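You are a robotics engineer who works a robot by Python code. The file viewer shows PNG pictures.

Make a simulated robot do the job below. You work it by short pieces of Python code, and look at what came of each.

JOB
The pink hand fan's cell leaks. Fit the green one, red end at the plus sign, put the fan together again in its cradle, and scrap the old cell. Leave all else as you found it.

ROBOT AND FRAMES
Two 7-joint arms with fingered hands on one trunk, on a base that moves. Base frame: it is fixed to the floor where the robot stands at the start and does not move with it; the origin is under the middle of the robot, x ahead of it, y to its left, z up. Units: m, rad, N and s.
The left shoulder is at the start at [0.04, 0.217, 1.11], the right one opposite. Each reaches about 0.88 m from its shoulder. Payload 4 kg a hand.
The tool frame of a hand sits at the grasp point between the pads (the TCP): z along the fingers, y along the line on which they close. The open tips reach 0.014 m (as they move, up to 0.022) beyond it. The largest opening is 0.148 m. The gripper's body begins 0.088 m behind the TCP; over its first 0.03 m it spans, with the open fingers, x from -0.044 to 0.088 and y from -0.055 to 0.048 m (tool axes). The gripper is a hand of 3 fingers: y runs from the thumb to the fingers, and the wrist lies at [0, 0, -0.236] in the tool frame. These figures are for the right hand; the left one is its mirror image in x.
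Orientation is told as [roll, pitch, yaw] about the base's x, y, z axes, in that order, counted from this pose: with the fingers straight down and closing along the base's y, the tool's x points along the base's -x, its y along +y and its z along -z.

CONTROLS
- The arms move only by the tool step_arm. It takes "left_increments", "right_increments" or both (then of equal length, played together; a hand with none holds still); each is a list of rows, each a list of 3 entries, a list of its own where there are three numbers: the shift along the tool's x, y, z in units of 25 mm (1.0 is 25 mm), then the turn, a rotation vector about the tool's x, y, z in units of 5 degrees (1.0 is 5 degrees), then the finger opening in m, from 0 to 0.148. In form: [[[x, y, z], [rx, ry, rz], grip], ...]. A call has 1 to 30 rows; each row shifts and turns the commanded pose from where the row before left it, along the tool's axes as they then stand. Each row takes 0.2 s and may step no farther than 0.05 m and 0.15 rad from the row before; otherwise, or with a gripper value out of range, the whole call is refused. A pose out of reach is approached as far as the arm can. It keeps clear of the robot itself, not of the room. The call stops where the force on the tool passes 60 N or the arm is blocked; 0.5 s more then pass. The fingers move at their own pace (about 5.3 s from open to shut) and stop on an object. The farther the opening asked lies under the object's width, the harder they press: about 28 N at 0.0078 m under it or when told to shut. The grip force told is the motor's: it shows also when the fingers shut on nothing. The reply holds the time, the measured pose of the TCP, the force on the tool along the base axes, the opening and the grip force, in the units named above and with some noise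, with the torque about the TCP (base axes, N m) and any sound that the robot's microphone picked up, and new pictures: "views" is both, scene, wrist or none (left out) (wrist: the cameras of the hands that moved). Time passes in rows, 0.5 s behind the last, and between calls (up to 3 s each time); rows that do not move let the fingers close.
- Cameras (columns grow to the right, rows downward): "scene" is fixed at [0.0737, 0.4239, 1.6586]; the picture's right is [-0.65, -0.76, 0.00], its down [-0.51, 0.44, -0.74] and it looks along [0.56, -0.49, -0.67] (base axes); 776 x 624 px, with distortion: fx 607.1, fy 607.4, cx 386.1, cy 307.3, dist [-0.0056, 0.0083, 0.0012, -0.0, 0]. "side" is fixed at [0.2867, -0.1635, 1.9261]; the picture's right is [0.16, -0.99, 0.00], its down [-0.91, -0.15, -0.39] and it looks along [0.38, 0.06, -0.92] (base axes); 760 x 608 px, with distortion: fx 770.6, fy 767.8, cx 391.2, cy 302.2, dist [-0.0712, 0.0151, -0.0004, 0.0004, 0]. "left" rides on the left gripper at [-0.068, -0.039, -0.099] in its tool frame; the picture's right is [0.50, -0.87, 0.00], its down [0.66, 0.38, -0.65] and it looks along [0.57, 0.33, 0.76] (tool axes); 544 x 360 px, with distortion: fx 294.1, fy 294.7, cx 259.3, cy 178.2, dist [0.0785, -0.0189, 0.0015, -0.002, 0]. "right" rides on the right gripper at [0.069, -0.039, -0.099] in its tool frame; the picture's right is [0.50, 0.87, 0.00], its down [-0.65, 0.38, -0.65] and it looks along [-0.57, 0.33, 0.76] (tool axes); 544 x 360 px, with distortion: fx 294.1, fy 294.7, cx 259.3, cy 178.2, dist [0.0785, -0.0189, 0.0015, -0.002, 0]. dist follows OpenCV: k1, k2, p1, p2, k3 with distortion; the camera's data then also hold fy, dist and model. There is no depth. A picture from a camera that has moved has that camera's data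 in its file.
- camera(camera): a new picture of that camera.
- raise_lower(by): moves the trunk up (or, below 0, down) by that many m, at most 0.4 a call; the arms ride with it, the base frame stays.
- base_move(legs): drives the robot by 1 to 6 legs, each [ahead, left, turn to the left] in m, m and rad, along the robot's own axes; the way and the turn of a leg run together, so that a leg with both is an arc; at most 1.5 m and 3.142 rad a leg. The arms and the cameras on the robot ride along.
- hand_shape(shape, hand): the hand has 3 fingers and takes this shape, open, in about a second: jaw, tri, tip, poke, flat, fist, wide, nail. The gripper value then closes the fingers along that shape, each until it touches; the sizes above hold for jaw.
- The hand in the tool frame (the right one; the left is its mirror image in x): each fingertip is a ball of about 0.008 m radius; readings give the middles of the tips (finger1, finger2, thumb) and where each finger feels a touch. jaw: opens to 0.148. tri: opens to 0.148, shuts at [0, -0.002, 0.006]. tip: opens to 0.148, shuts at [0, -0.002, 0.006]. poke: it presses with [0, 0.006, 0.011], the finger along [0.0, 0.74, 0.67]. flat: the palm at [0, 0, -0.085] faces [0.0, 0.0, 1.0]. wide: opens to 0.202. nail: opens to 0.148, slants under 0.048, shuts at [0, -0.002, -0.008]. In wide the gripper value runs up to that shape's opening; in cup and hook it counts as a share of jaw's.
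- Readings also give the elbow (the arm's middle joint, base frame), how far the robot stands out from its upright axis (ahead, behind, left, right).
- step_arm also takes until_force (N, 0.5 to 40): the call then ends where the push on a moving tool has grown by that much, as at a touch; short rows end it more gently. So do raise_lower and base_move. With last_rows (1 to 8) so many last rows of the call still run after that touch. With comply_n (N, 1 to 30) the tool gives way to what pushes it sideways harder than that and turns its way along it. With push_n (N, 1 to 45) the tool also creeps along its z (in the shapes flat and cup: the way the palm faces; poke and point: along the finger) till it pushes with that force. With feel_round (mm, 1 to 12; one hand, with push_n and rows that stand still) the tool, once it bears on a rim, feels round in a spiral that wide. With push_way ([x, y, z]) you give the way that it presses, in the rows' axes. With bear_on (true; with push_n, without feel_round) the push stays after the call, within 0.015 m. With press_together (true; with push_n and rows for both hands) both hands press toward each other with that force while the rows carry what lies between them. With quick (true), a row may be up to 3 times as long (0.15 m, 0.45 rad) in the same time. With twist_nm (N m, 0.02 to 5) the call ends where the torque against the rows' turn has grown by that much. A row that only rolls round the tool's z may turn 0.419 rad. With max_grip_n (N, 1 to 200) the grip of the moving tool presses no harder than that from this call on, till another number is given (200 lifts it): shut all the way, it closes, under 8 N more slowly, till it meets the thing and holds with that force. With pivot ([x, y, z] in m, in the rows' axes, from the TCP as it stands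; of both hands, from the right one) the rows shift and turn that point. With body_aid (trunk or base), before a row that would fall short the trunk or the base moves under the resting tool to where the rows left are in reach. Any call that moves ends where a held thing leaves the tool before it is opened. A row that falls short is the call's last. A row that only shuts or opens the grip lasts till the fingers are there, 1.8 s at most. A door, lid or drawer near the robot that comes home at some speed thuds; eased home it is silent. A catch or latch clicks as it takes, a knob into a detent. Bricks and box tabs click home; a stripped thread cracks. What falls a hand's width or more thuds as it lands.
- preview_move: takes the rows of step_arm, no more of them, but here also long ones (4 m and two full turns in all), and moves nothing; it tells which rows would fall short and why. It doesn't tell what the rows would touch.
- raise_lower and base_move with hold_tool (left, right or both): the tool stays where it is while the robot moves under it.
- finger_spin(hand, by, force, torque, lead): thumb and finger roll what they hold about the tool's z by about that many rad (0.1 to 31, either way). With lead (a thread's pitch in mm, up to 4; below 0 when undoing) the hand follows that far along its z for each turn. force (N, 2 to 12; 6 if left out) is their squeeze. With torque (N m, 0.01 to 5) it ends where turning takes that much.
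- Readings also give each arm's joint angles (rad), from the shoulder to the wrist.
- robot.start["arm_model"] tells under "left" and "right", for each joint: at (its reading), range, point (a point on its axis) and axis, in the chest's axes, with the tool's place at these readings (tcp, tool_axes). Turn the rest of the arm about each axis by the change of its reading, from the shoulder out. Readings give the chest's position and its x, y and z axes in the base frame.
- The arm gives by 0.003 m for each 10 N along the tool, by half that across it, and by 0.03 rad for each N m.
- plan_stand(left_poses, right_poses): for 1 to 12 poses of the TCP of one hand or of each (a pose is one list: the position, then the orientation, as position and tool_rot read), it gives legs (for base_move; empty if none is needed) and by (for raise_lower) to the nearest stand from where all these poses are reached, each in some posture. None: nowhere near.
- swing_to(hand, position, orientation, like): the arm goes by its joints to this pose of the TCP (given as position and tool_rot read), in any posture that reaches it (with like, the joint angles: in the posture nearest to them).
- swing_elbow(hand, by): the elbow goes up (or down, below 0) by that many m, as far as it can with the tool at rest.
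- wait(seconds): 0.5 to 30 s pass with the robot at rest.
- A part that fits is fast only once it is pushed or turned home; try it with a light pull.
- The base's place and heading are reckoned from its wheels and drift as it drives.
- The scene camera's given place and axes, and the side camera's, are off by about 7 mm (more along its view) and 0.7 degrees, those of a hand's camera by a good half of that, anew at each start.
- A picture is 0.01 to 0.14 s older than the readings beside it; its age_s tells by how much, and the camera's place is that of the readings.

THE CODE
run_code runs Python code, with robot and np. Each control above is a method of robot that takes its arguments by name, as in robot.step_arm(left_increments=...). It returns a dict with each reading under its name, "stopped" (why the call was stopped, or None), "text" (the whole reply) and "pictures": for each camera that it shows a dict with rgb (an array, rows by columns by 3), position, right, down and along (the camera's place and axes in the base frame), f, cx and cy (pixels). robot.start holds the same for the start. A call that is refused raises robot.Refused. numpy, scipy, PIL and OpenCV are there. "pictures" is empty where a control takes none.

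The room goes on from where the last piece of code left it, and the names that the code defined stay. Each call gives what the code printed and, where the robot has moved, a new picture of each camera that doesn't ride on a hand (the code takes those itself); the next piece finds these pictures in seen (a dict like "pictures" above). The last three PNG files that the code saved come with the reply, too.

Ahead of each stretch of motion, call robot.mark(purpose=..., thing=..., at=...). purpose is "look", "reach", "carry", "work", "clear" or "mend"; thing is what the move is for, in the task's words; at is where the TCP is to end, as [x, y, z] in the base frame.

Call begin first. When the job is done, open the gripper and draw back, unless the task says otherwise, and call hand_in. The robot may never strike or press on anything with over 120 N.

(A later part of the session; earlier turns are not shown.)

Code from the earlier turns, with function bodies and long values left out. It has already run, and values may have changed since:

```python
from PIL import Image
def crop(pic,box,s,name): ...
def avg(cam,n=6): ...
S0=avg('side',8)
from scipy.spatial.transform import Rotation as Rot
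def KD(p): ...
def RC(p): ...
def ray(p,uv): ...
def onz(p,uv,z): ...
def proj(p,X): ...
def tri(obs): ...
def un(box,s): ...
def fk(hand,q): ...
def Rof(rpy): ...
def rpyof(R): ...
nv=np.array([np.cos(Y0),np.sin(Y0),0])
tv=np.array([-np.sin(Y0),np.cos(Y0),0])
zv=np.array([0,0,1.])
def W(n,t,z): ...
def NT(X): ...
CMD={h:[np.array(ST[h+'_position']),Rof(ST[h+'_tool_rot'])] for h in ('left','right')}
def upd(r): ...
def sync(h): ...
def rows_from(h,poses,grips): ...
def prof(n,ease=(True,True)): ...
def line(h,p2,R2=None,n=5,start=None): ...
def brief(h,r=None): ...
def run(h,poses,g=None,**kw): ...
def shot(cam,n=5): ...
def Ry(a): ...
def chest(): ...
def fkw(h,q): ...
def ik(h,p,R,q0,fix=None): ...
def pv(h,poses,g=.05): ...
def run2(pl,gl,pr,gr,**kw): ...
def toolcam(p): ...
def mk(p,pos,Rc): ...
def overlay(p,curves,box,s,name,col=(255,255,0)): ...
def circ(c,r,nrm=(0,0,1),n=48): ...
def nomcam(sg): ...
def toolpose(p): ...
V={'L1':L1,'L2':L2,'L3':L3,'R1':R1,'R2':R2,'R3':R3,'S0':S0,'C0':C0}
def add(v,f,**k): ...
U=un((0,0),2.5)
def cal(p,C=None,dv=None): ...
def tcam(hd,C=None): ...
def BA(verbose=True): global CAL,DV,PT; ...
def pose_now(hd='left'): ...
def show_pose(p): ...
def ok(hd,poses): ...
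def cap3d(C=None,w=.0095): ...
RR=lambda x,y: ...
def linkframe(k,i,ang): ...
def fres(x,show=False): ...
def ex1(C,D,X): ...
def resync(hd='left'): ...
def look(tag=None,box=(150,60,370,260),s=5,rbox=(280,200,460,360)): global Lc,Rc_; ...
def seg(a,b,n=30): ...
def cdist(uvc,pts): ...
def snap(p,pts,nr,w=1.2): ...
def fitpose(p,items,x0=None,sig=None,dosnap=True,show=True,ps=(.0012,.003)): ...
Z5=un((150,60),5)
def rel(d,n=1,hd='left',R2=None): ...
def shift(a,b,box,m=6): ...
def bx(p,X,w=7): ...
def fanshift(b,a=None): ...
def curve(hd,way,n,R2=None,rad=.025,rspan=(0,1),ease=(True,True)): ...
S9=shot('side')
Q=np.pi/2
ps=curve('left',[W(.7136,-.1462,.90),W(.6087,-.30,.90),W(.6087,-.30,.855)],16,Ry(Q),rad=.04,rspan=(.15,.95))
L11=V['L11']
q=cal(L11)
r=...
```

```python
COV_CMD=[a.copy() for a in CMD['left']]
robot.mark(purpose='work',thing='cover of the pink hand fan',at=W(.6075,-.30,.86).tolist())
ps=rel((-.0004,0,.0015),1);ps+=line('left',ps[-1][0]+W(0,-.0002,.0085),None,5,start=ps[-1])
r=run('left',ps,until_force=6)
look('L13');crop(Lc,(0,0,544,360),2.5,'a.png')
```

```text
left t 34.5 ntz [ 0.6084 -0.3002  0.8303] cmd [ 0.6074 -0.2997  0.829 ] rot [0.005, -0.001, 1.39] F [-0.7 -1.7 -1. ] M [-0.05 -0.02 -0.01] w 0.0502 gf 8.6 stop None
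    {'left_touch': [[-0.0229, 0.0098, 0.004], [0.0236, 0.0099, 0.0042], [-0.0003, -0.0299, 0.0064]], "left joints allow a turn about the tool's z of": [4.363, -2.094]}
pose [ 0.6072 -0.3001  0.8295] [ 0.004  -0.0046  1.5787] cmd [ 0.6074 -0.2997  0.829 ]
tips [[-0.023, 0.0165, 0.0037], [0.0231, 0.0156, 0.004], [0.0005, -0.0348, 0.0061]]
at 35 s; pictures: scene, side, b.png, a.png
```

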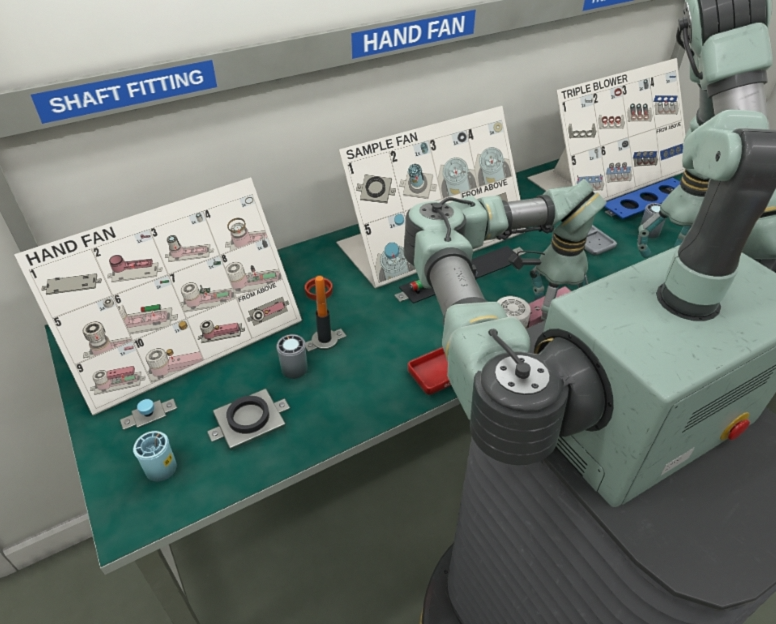

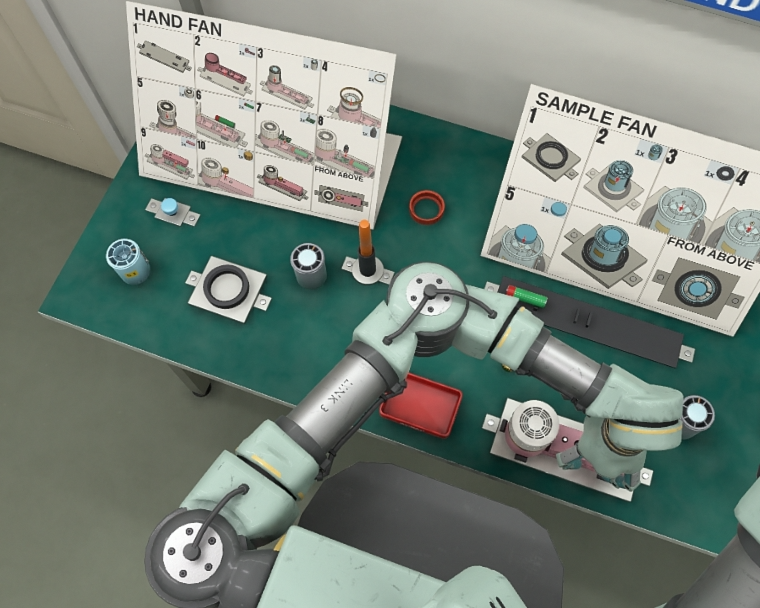

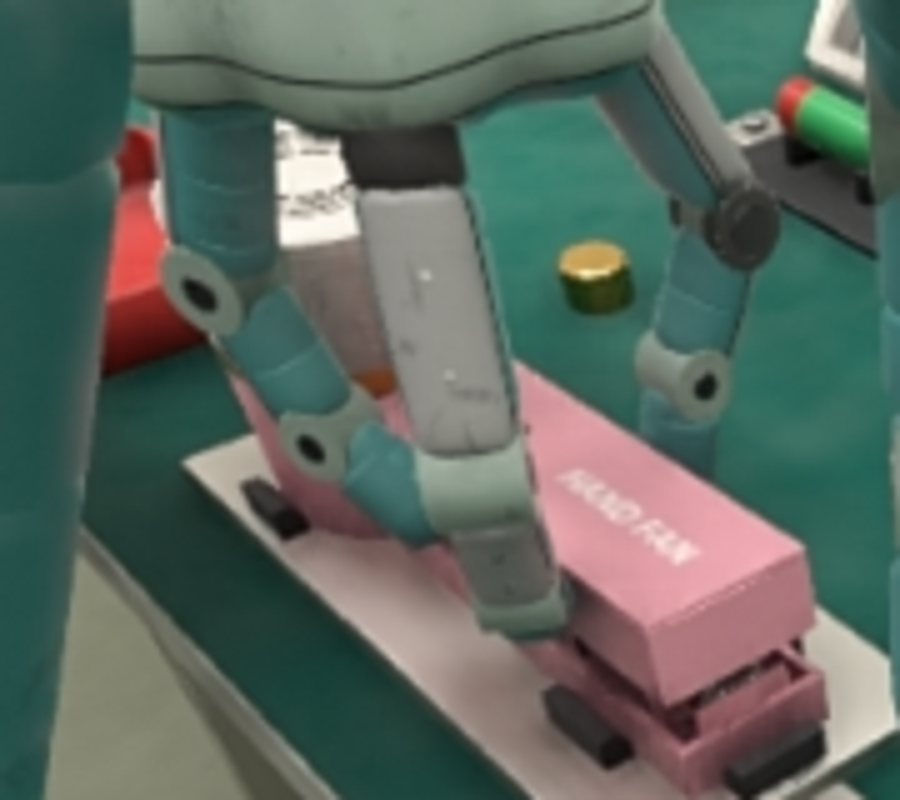

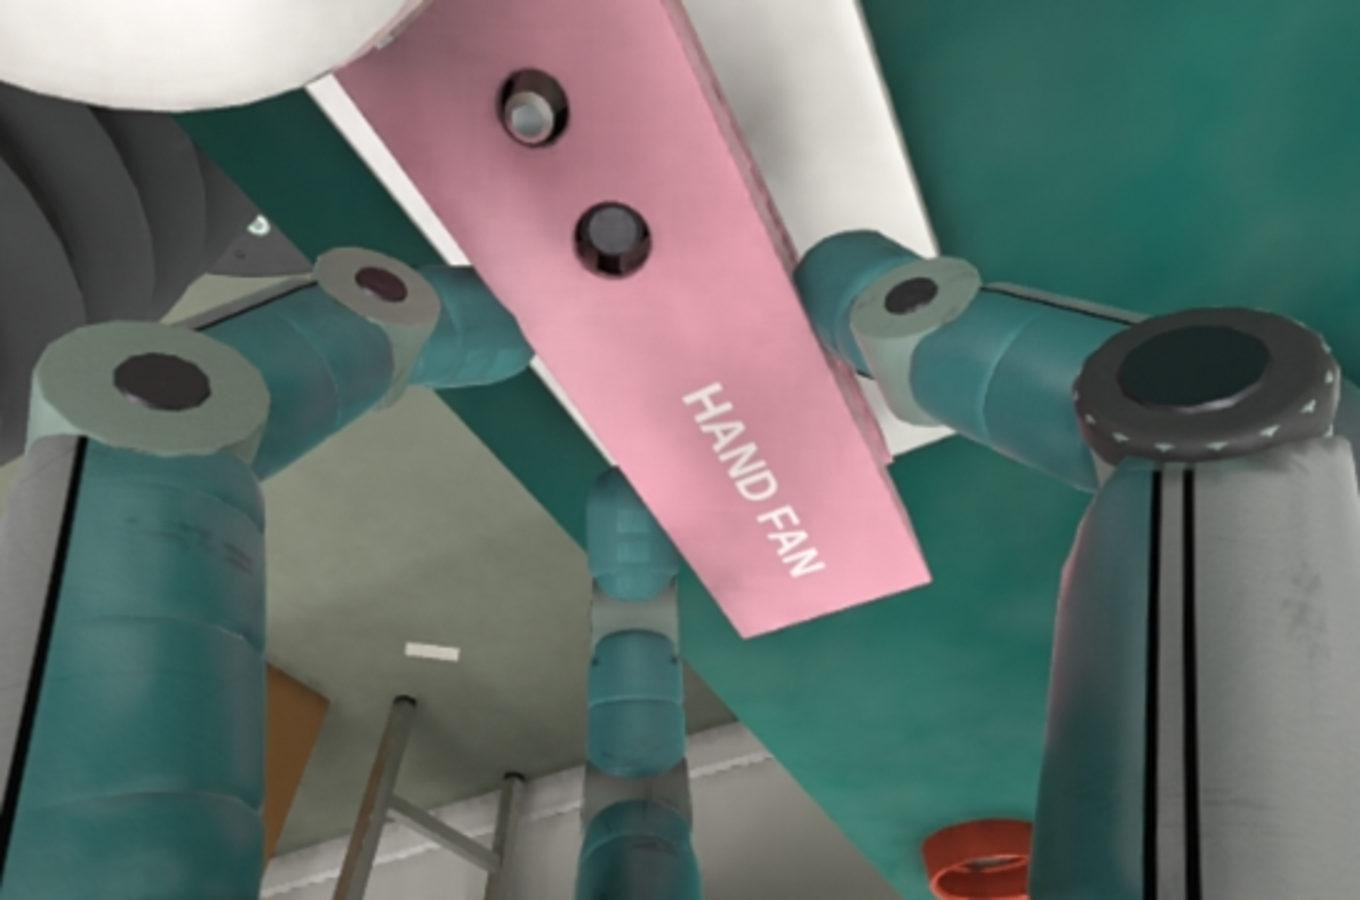

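```python
CW=.0199;CL=.1243;H1=.1080;H2=.0884
BT=np.array([nv,tv,zv]).T
def covT(x,pts): # x: n,t,z of the cover top's middle, rotvec in n,t,z ; pts local (v,u,w) from the rear top edge
    return (Rot.from_rotvec(x[3:6]).apply(np.atleast_2d(pts)-[0,CL/2,0])+x[:3])@BT.T
def covitems(f,nr=None,fr=None,h1=None,h2=None,eN=(),eF=(),eR=(),eH=(),r1=(),r2=()):
    it=[]
    for a,P_ in ((nr,(-CW,0,0)),(fr,(CW,0,0)),(h1,(0,H1,0)),(h2,(0,H2,0))):
        if a: it.append((lambda x,P_=P_:covT(x,P_),[f(*a)]))
    for a,C_ in ((eN,seg((-CW,0,0),(-CW,CL,0))),(eF,seg((CW,0,0),(CW,CL,0))),(eR,seg((-CW,0,0),(CW,0,0))),(eH,seg((-CW,CL,0),(CW,CL,0)))):
        if len(a): it.append((lambda x,C_=C_:covT(x,C_),[f(*b) for b in a]))
    return it
def fitcov(p,it,z,ps=(.0003,.001)):
    x=fitpose(p,it,[.617,-.30,z,0,0,0],[.05,.05,.05,.2,.2,.2],ps=ps)
    print('  h1',NT(covT(x,(0,H1,0))[0]),'h2',NT(covT(x,(0,H2,0))[0]),'front',NT(covT(x,(0,CL,0))[0]),'rear',NT(covT(x,(0,0,0))[0]));return x
fitcov(V['L11'],covitems(U,(731,507),(884,448),(546,55),(611,163),[(390,33),(550,254),(715,485)],[(668,5),(760,197),(875,430)]),.822)
fitcov(V['L12'],covitems(U,(749,626),(930,566),(527,129),(611,256),[(325,104),(530,363),(720,592)],[(655,8),(770,245),(915,535)]),.822)
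x=fitcov(V['L13'],covitems(U,(745,639),(933,579),(533,108),(613,240),[(340,82),(540,358),(710,593)],[(668,8),(780,258),(915,543)]),.83)
for v,a in (('L11',(540,66)),('L12',(516,149)),('L13',(529,120))): print(NT(onz(cal(V[v]),U(*a),.832)))
X,e=tri([(cal(V['L11']),U(540,66)),(cal(V['L12']),U(516,149)),(cal(V['L13']),U(529,120)),(cal(V['L10r']),(460-461/5-.5,360-397/5-.5))]);print(NT(X),e)
print([NT(onz(cal(V['L10r']),(460-a/5-.5,360-b/5-.5),z)) for a,b,z in ((400,386,.826),(400,386,.828),(400,386,.83))])
crop(V['L13'],(110,0,290,120),7,'a.png')
```

```text
res px [ 0.2  0.1 -0.1 -0.  -0.1 -0.2  0.2  0.1  0.1 -0.1 -0.2  0.3 -0.5  0.6]
vis pose [ 0.609  -0.3007  0.8553] [ 0.0011 -0.0025  1.5714] dv [-0.  0.  0. -0.  0. -0.]
x [ 0.6171 -0.3001  0.8212 -0.0034 -0.0033  0.0149] +- [0.0004 0.0004 0.0005 0.0053 0.0099 0.0021]
  h1 [ 0.6164 -0.2543  0.821 ] h2 [ 0.6167 -0.2738  0.8211] front [ 0.6162 -0.238   0.821 ] rear [ 0.618  -0.3622  0.8214]
res px [-0.3  0.3  0.2 -0.1  0.1 -0.1 -0.1  0.2  0.3 -1.2 -0.1 -0.   0.1  0.1]
vis pose [ 0.6078 -0.2986  0.8217] [ 0.0038 -0.0025  1.5794] dv [-0. -0. -0. -0. -0. -0.]
x [ 0.6169 -0.2984  0.8233 -0.0018  0.0176  0.015 ] +- [0.0003 0.0003 0.0004 0.0034 0.0075 0.0016]
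  h1 [ 0.6162 -0.2526  0.8232] h2 [ 0.6165 -0.2722  0.8232] front [ 0.616  -0.2363  0.8232] rear [ 0.6178 -0.3606  0.8234]
res px [ 0.1  0.2 -0.1  0.   0.2 -0.3 -0.1  0.2  0.3 -0.4 -0.4  0.4 -0.8  1. ]
vis pose [ 0.6072 -0.3001  0.8295] [ 0.004  -0.0046  1.5787] dv [ 0. -0. -0. -0.  0.  0.]
x [ 0.6167 -0.2989  0.8307 -0.0699  0.0224 -0.0008] +- [0.0003 0.0003 0.0004 0.0038 0.0074 0.0018]
  h1 [ 0.6167 -0.2531  0.8275] h2 [ 0.6167 -0.2727  0.8289] front [ 0.6167 -0.2369  0.8264] rear [ 0.6167 -0.3609  0.8351]
[ 0.6173 -0.2535  0.832 ]
[ 0.6164 -0.252   0.832 ]
[ 0.6166 -0.2532  0.832 ]
[ 0.6166 -0.2531  0.8313] [array([-2. , -0.7]), array([3.1, 2.1]), array([-0.1, -1.2]), array([ 0.1, -0. ])]
[array([ 0.6116, -0.2302,  0.826 ]), array([ 0.6104, -0.2337,  0.828 ]), array([ 0.6092, -0.2372,  0.83  ])]
at 35 s; pictures: a.png
```

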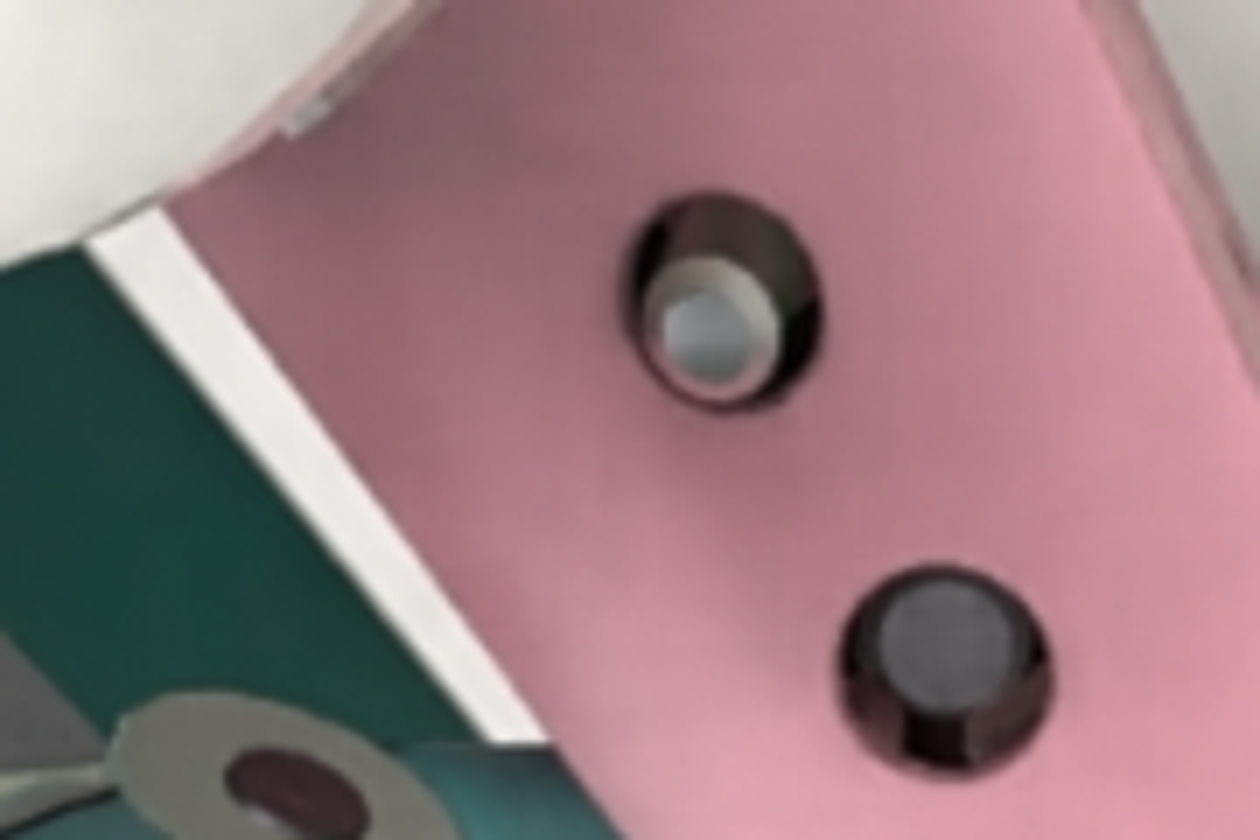

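```python
p0=CMD['left'][0];R_=CMD['left'][1]
ps=[(p0+W(*d),R_) for d in [(0,-.0014,.0003),(0,-.0016,.002),(0,-.0017,.005),(0,-.002,.008),(0,-.003,.012),(0,-.0035,.017),(0,-.0035,.023),(0,-.0035,.03),(0,-.0035,.038)]]
r=run('left',ps,until_force=5)
look('L14');crop(Lc,(0,0,544,360),2.5,'a.png')
```

```text
left t 37.1 ntz [ 0.6083 -0.3045  0.8688] cmd [ 0.6074 -0.3032  0.867 ] rot [0.004, 0.001, 1.39] F [ 0.1  0.3 -2. ] M [-0.1   0.04 -0.01] w 0.0506 gf 8.0 stop None
    {'left_touch': [[-0.0229, 0.0089, 0.0042], [0.0228, 0.0087, 0.0041], [-0.0001, -0.0314, 0.0064]], "left joints allow a turn about the tool's z of": [4.189, -2.094]}
pose [ 0.6073 -0.3035  0.8691] [ 0.0031 -0.0014  1.5775] cmd [ 0.6074 -0.3032  0.867 ]
tips [[-0.0234, 0.0149, 0.0044], [0.0232, 0.0159, 0.0047], [-0.0001, -0.0365, 0.0059]]
at 37 s; pictures: scene, side, b.png, a.png
```

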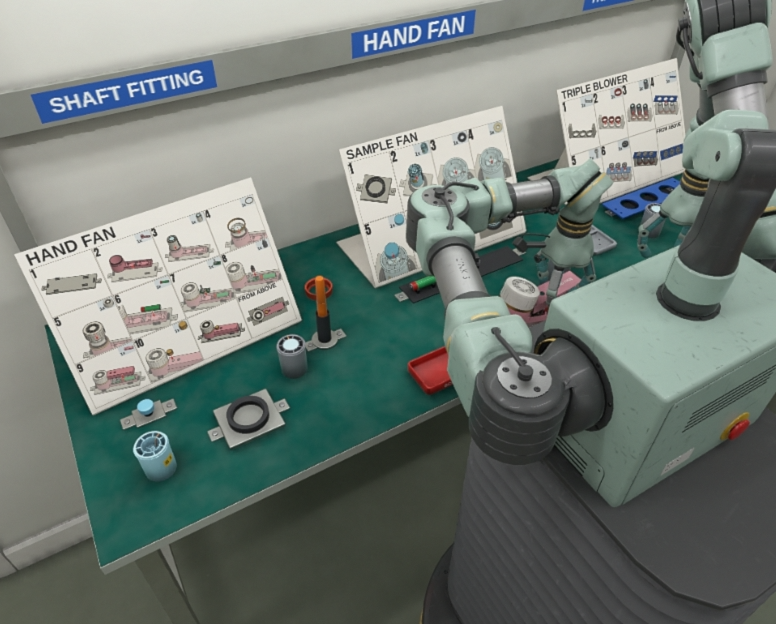

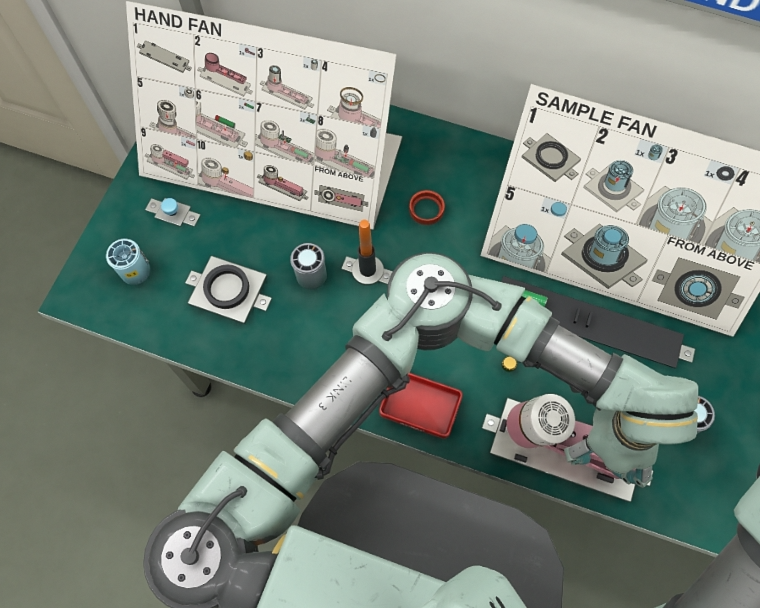

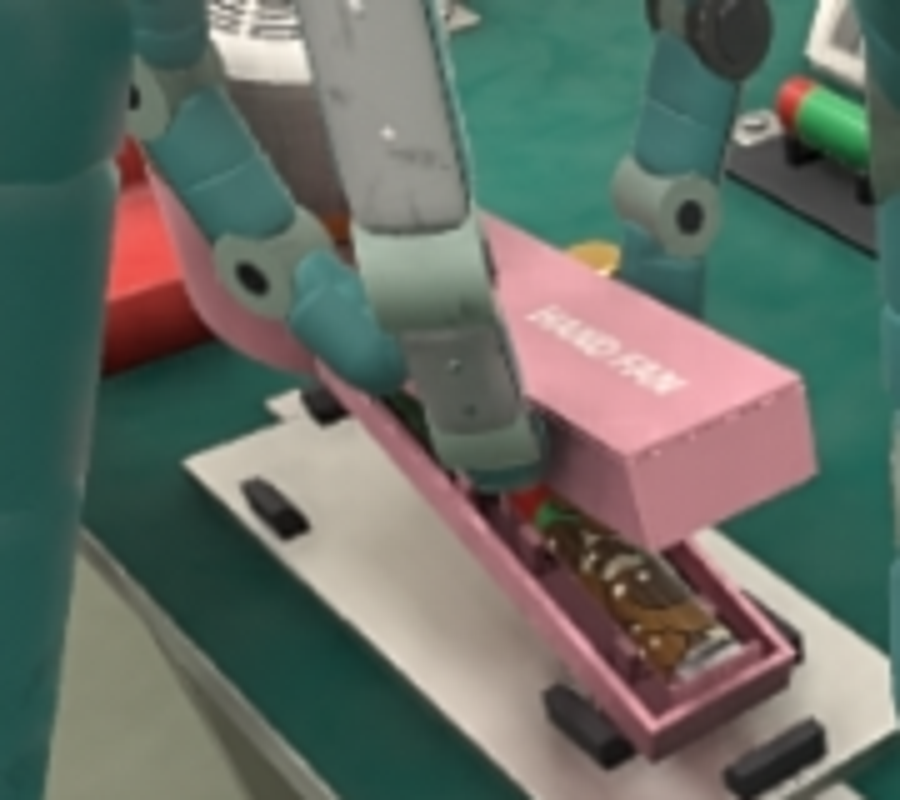

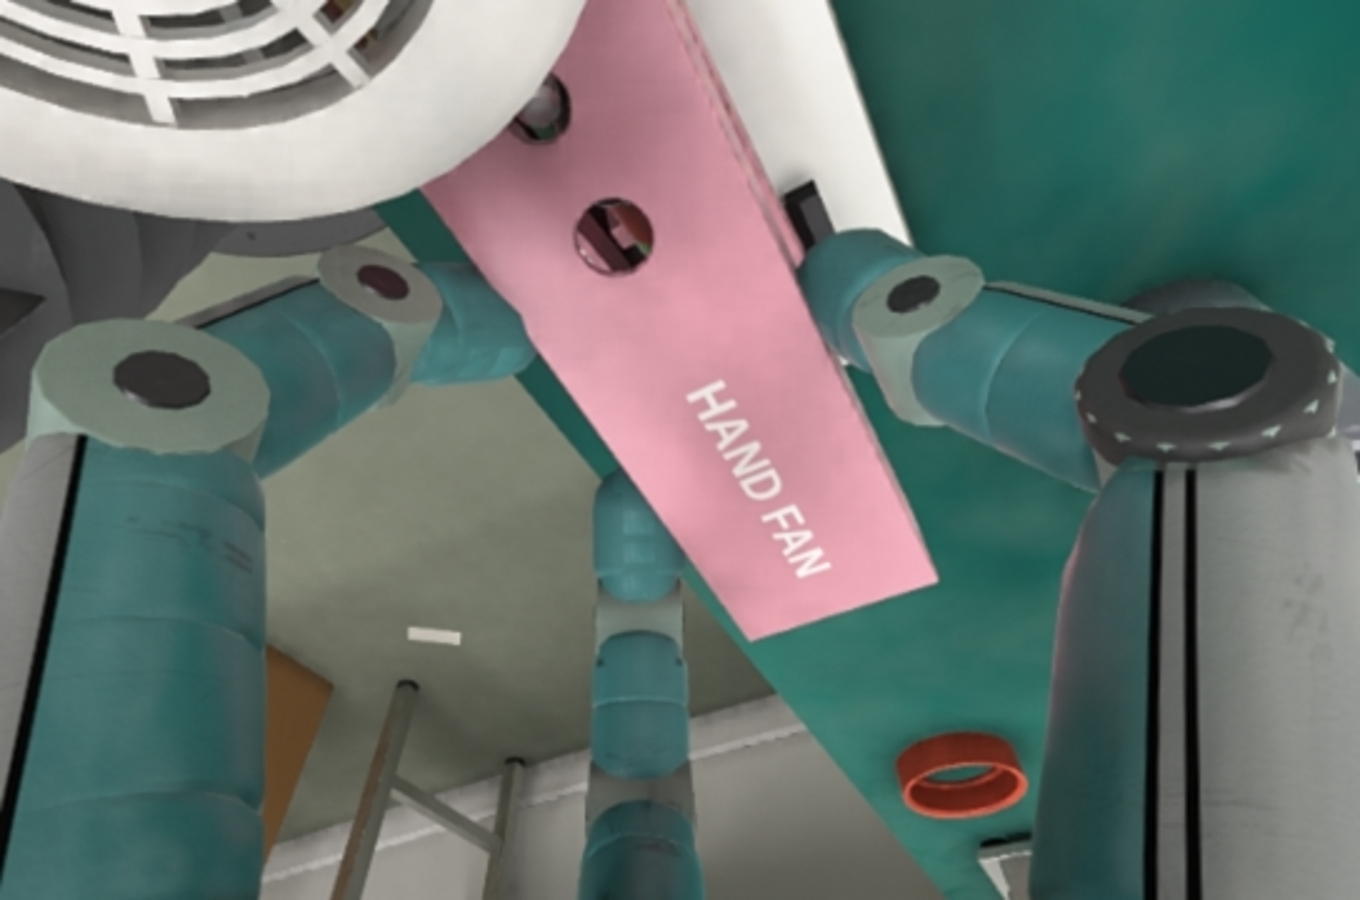

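```python
S14=shot('side');crop(S14,(480,375,680,515),6,'a.png')
im=Image.fromarray(V['L14r']['rgb']).crop((260,170,460,360)).rotate(180); im.resize((im.width*6,im.height*6),Image.BICUBIC).save('b.png')
RB=lambda x,y:(460-x/5-.5,360-y/5-.5)
q=cal(V['L14r'])
print(NT(onz(q,RB(652,760),.786)),NT(onz(q,RB(790,686),.786)),'before',NT(onz(cal(V['L13r']),RB(694,797),.786)),NT(onz(cal(V['L13r']),RB(829,718),.786)))
x=fitcov(V['L14'],covitems(U,(751,641),(939,581),None,(615,237),[(430,198),(545,360),(720,598)],[(668,8),(785,262),(920,543)]),.87)
C14=shot('scene');crop(C14,(480,250,600,350),8,'c.png')
```

```text
[ 0.5999 -0.3422  0.786 ] [ 0.6392 -0.3434  0.786 ] before [ 0.6    -0.3587  0.786 ] [ 0.639  -0.3589  0.786 ]
res px [-0.5  0.2 -0.1  0.   0.   0.   0.3 -0.6 -0.2  0.1 -0.2 -0.1]
vis pose [ 0.6073 -0.3035  0.8691] [ 0.0031 -0.0015  1.5775] dv [ 0.  0. -0. -0.  0.  0.]
x [ 0.6174 -0.3022  0.87   -0.0918  0.0159  0.0046] +- [0.0003 0.0004 0.0004 0.0041 0.0077 0.0017]
  h1 [ 0.6171 -0.2566  0.8658] h2 [ 0.6172 -0.2761  0.8676] front [ 0.617  -0.2404  0.8644] rear [ 0.6177 -0.3641  0.8757]
at 37 s; pictures: a.png, b.png, c.png
```

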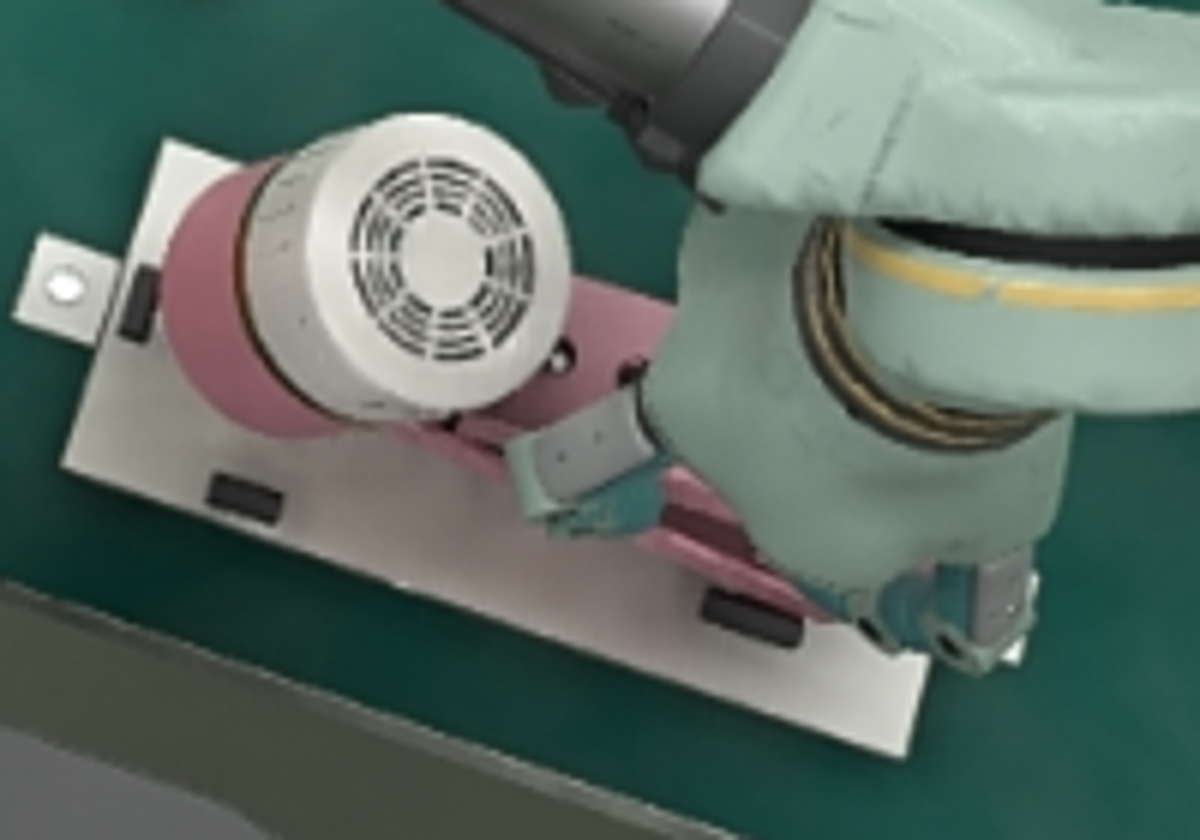

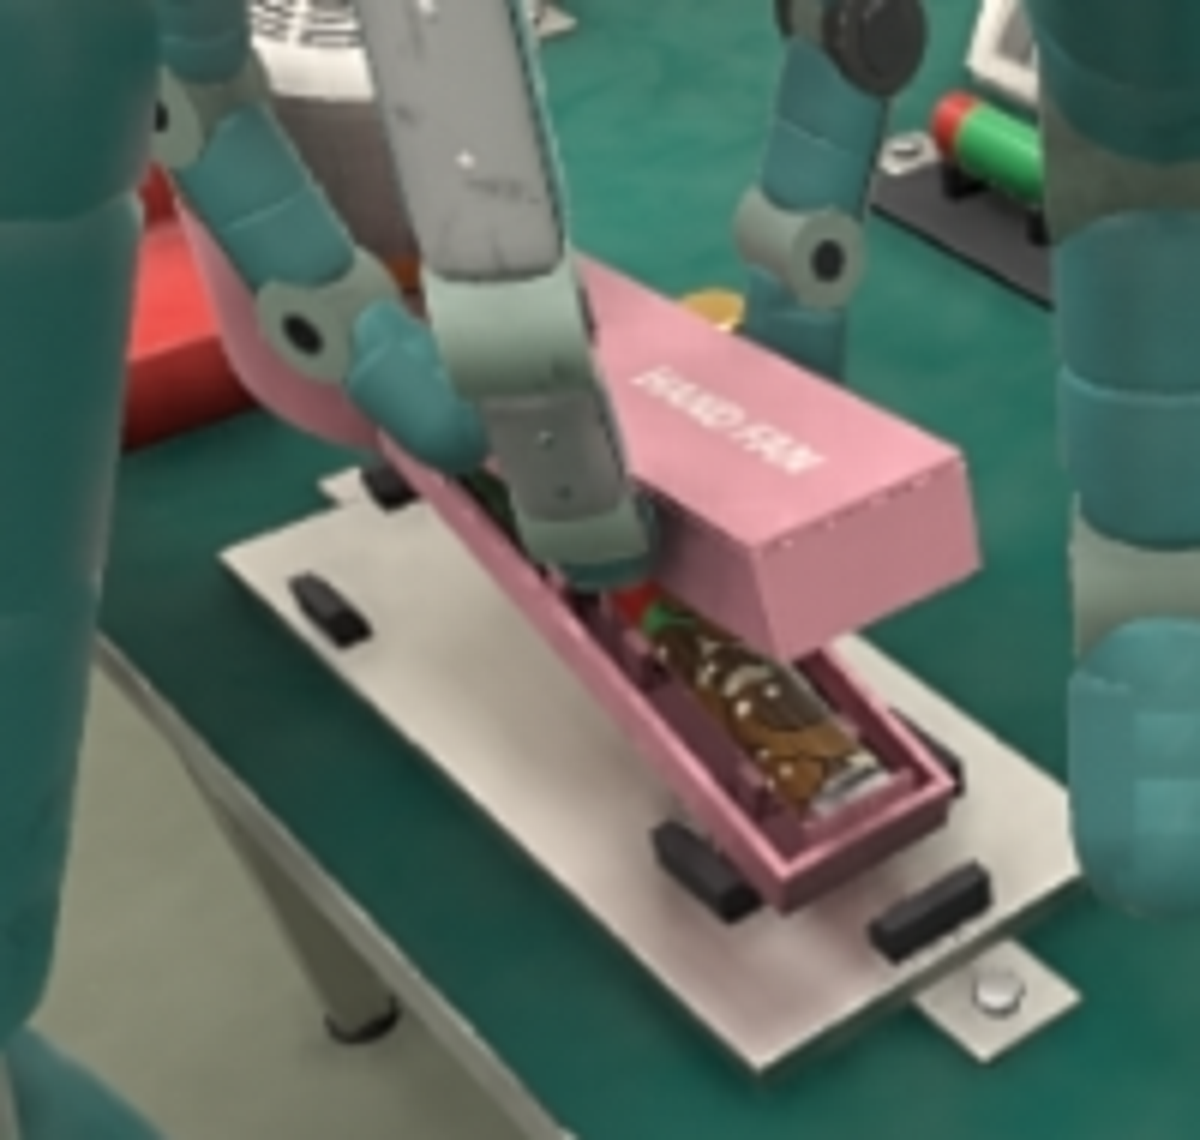

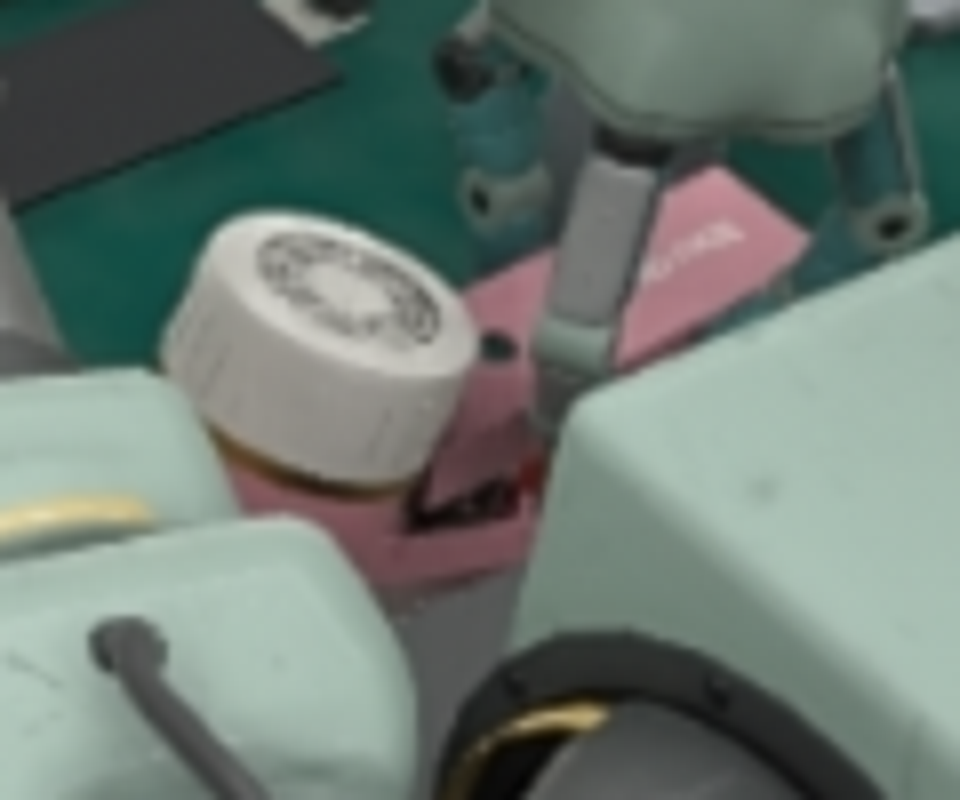

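```python
robot.mark(purpose='mend',thing='pink hand fan, back into its cradle',at=(p0+W(0,-.002,-.002)).tolist())
ps=[(p0+W(*d),R_) for d in [(0,-.0035,.036),(0,-.0035,.032),(0,-.0035,.028),(0,-.0035,.024),(0,-.0033,.020),(0,-.003,.016),(0,-.0027,.013),(0,-.0025,.011)]]
r=run('left',ps,until_force=6)
look('L15');crop(Lc,(0,0,544,360),2.5,'a.png');S15=shot('side');crop(S15,(480,375,680,515),6,'c.png')
```

```text
left t 39.3 ntz [ 0.6073 -0.301   0.8409] cmd [ 0.6074 -0.3022  0.84  ] rot [0.005, 0.002, 1.392] F [-0.5 -1.  -1.9] M [-0.09  0.   -0.01] w 0.0497 gf 8.4 stop None
    {'left_touch': [[-0.023, 0.0094, 0.0046], [0.0235, 0.01, 0.0056], [0.0004, -0.0307, 0.0059]], "left joints allow a turn about the tool's z of": [4.363, -2.094]}
pose [ 0.6075 -0.3014  0.8389] [ 0.0041 -0.0017  1.5788] cmd [ 0.6074 -0.3022  0.84  ]
tips [[-0.0243, 0.0148, 0.0051], [0.0235, 0.0154, 0.0057], [-0.0001, -0.0365, 0.0059]]
at 39 s; pictures: scene, side, b.png, a.png, c.png
```

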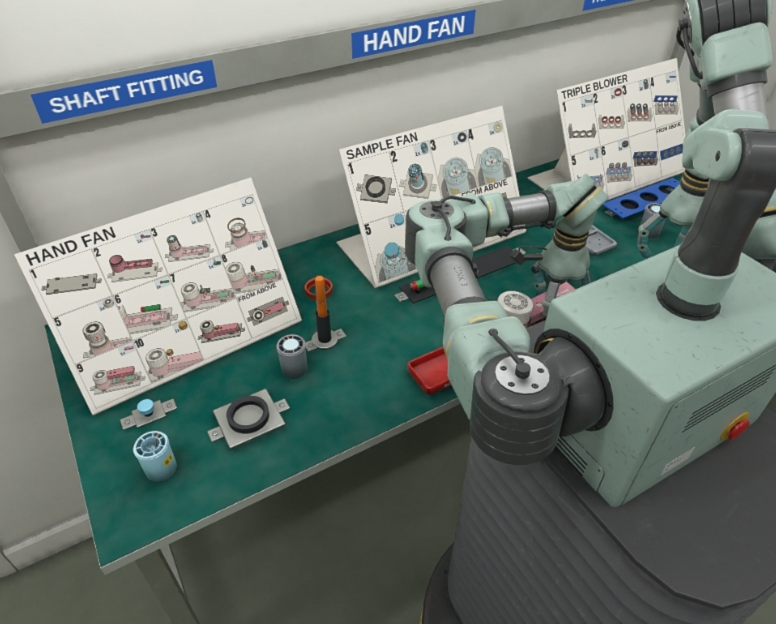

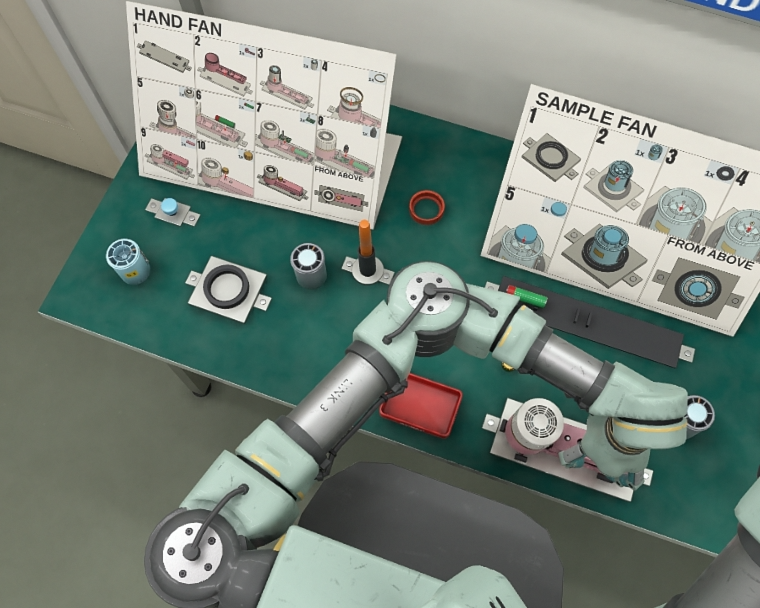

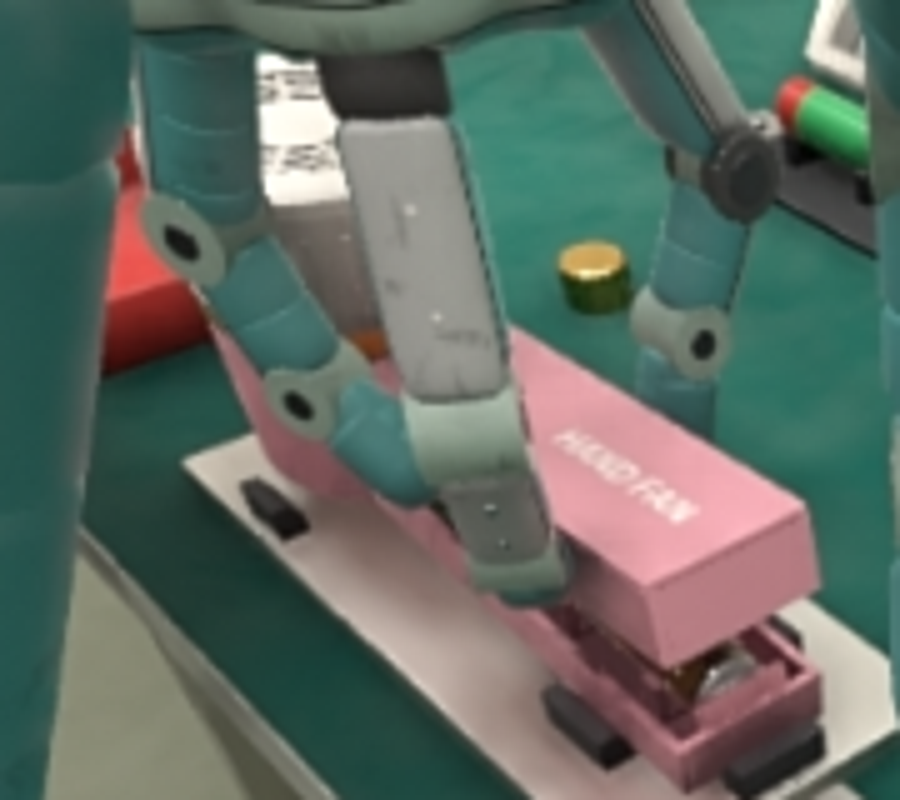

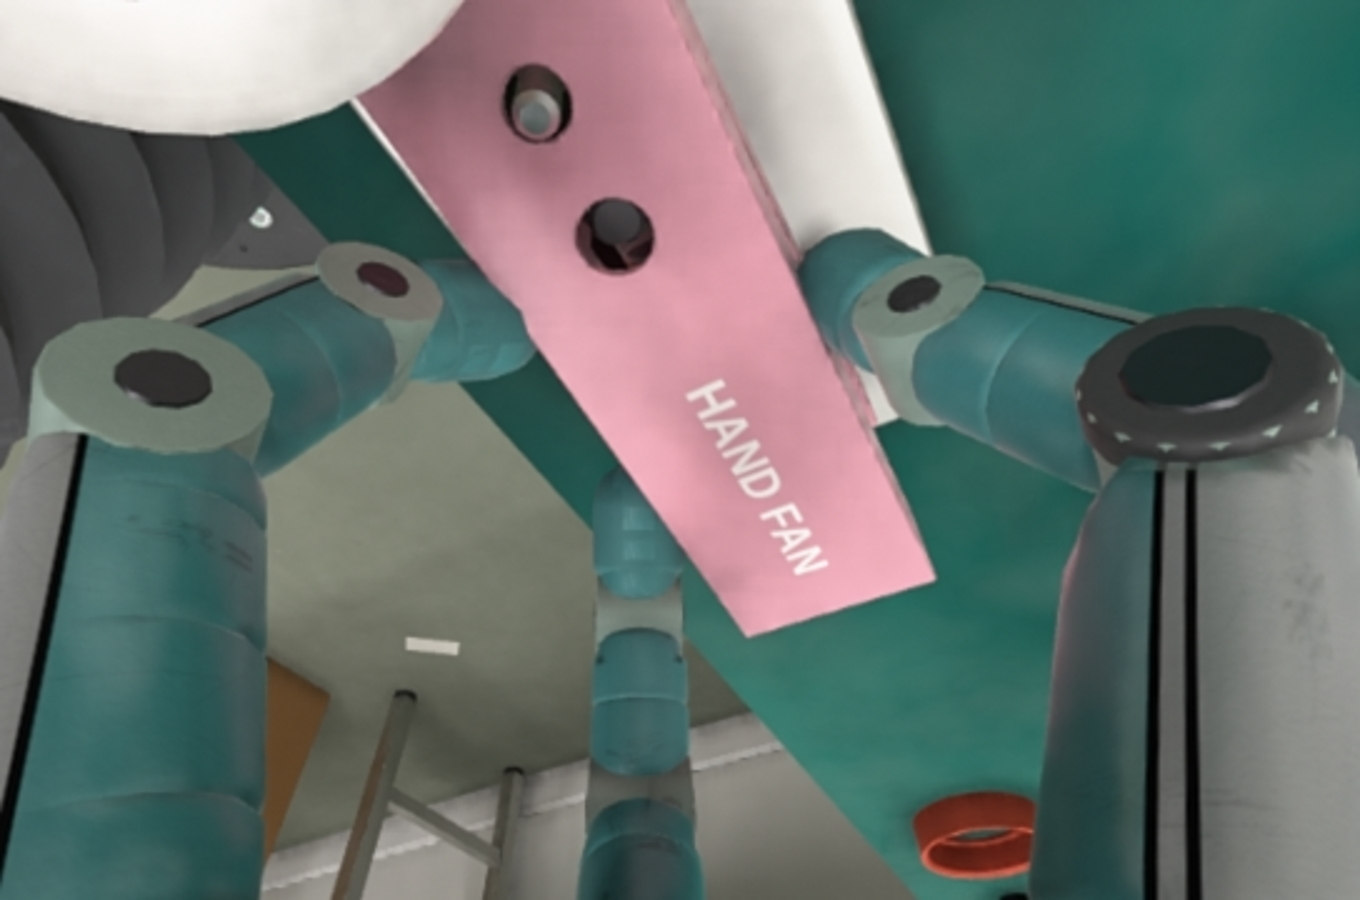

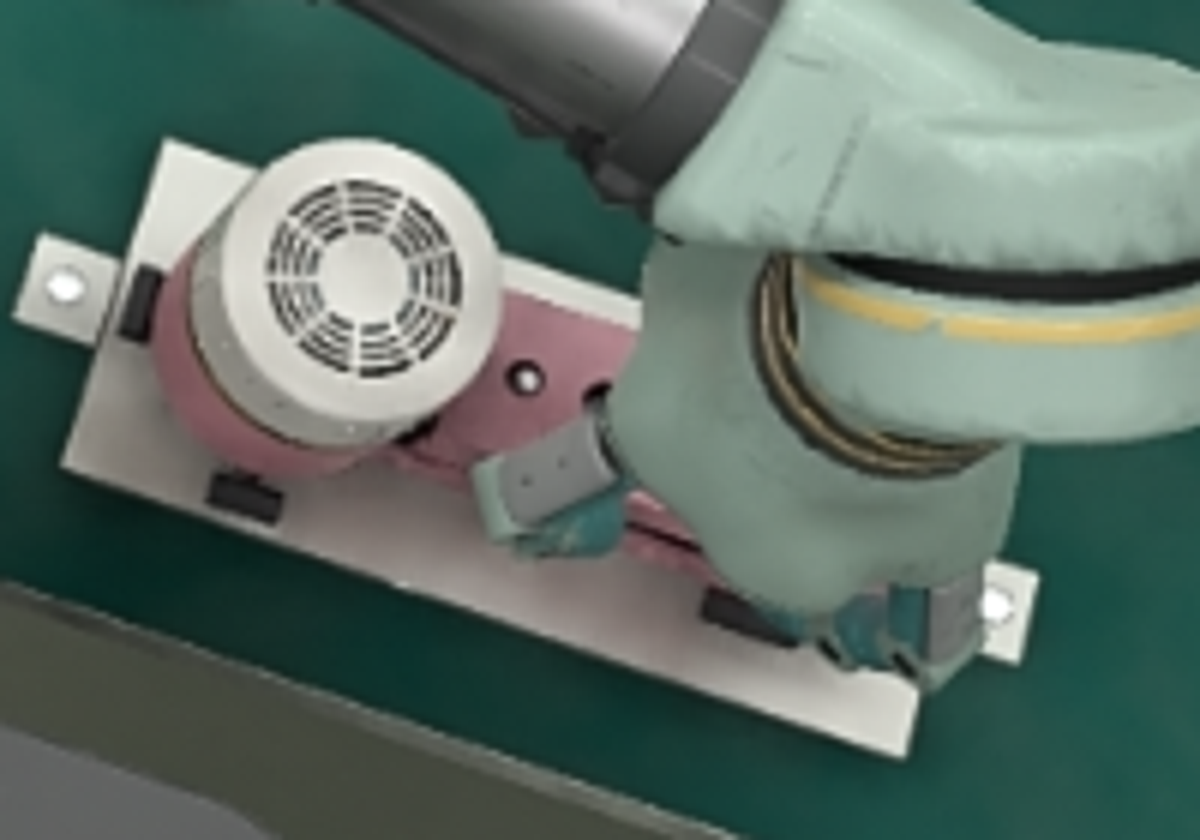

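```python
ps=[(p0+W(*d),R_) for d in [(0,-.0032,.009),(0,-.0034,.006),(0,-.003,.0035),(0,-.0028,.001),(0,-.003,-.001),(0,-.0038,-.001),(0,-.0038,-.001),(0,-.0038,-.001)]]
r=run('left',ps,until_force=7)
look('L16');crop(Lc,(0,0,544,360),2.5,'a.png');S16=shot('side');crop(S16,(480,375,680,515),6,'c.png')
print('head shift',shift(S0,S16,bx(S0,PT['head'],14)),shift(S0,S9,bx(S0,PT['head'],14)));q=cal(S0);print([(proj(q,PT['head']+d*.001)-proj(q,PT['head']))[0].round(2) for d in (nv,tv,zv)])
```

```text
left t 41.0 ntz [ 0.6066 -0.3037  0.8309] cmd [ 0.6074 -0.3035  0.828 ] rot [0.004, -0.004, 1.392] F [-0.6 -0.5 -0.5] M [-0.    0.01 -0.01] w 0.0502 gf 8.3 stop None
    {'left_mean force': [-0.49, 0.08, 0.1], 'left_touch': [[-0.0242, 0.0096, 0.004], [0.0228, 0.0091, 0.0047], [-0.0006, -0.0312, 0.0063]], 'right_mean force': [-0.04, 0.01, -0.25], "left joints allow a turn about the tool's z of": [4.363, -2.094]}
pose [ 0.6074 -0.3034  0.8293] [ 0.0047 -0.0044  1.578 ] cmd [ 0.6074 -0.3035  0.828 ]
tips [[-0.0239, 0.0149, 0.0036], [0.0235, 0.0154, 0.0057], [-0.0001, -0.0365, 0.0059]]
head shift (array([ 0.13, -0.14]), 0.85) (array([-0.97,  0.19]), 0.83)
[array([ 0.2 , -0.66]), array([-0.68, -0.24]), array([ 0.12, -0.16])]
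at 41 s; pictures: scene, side, b.png, a.png, c.png
```

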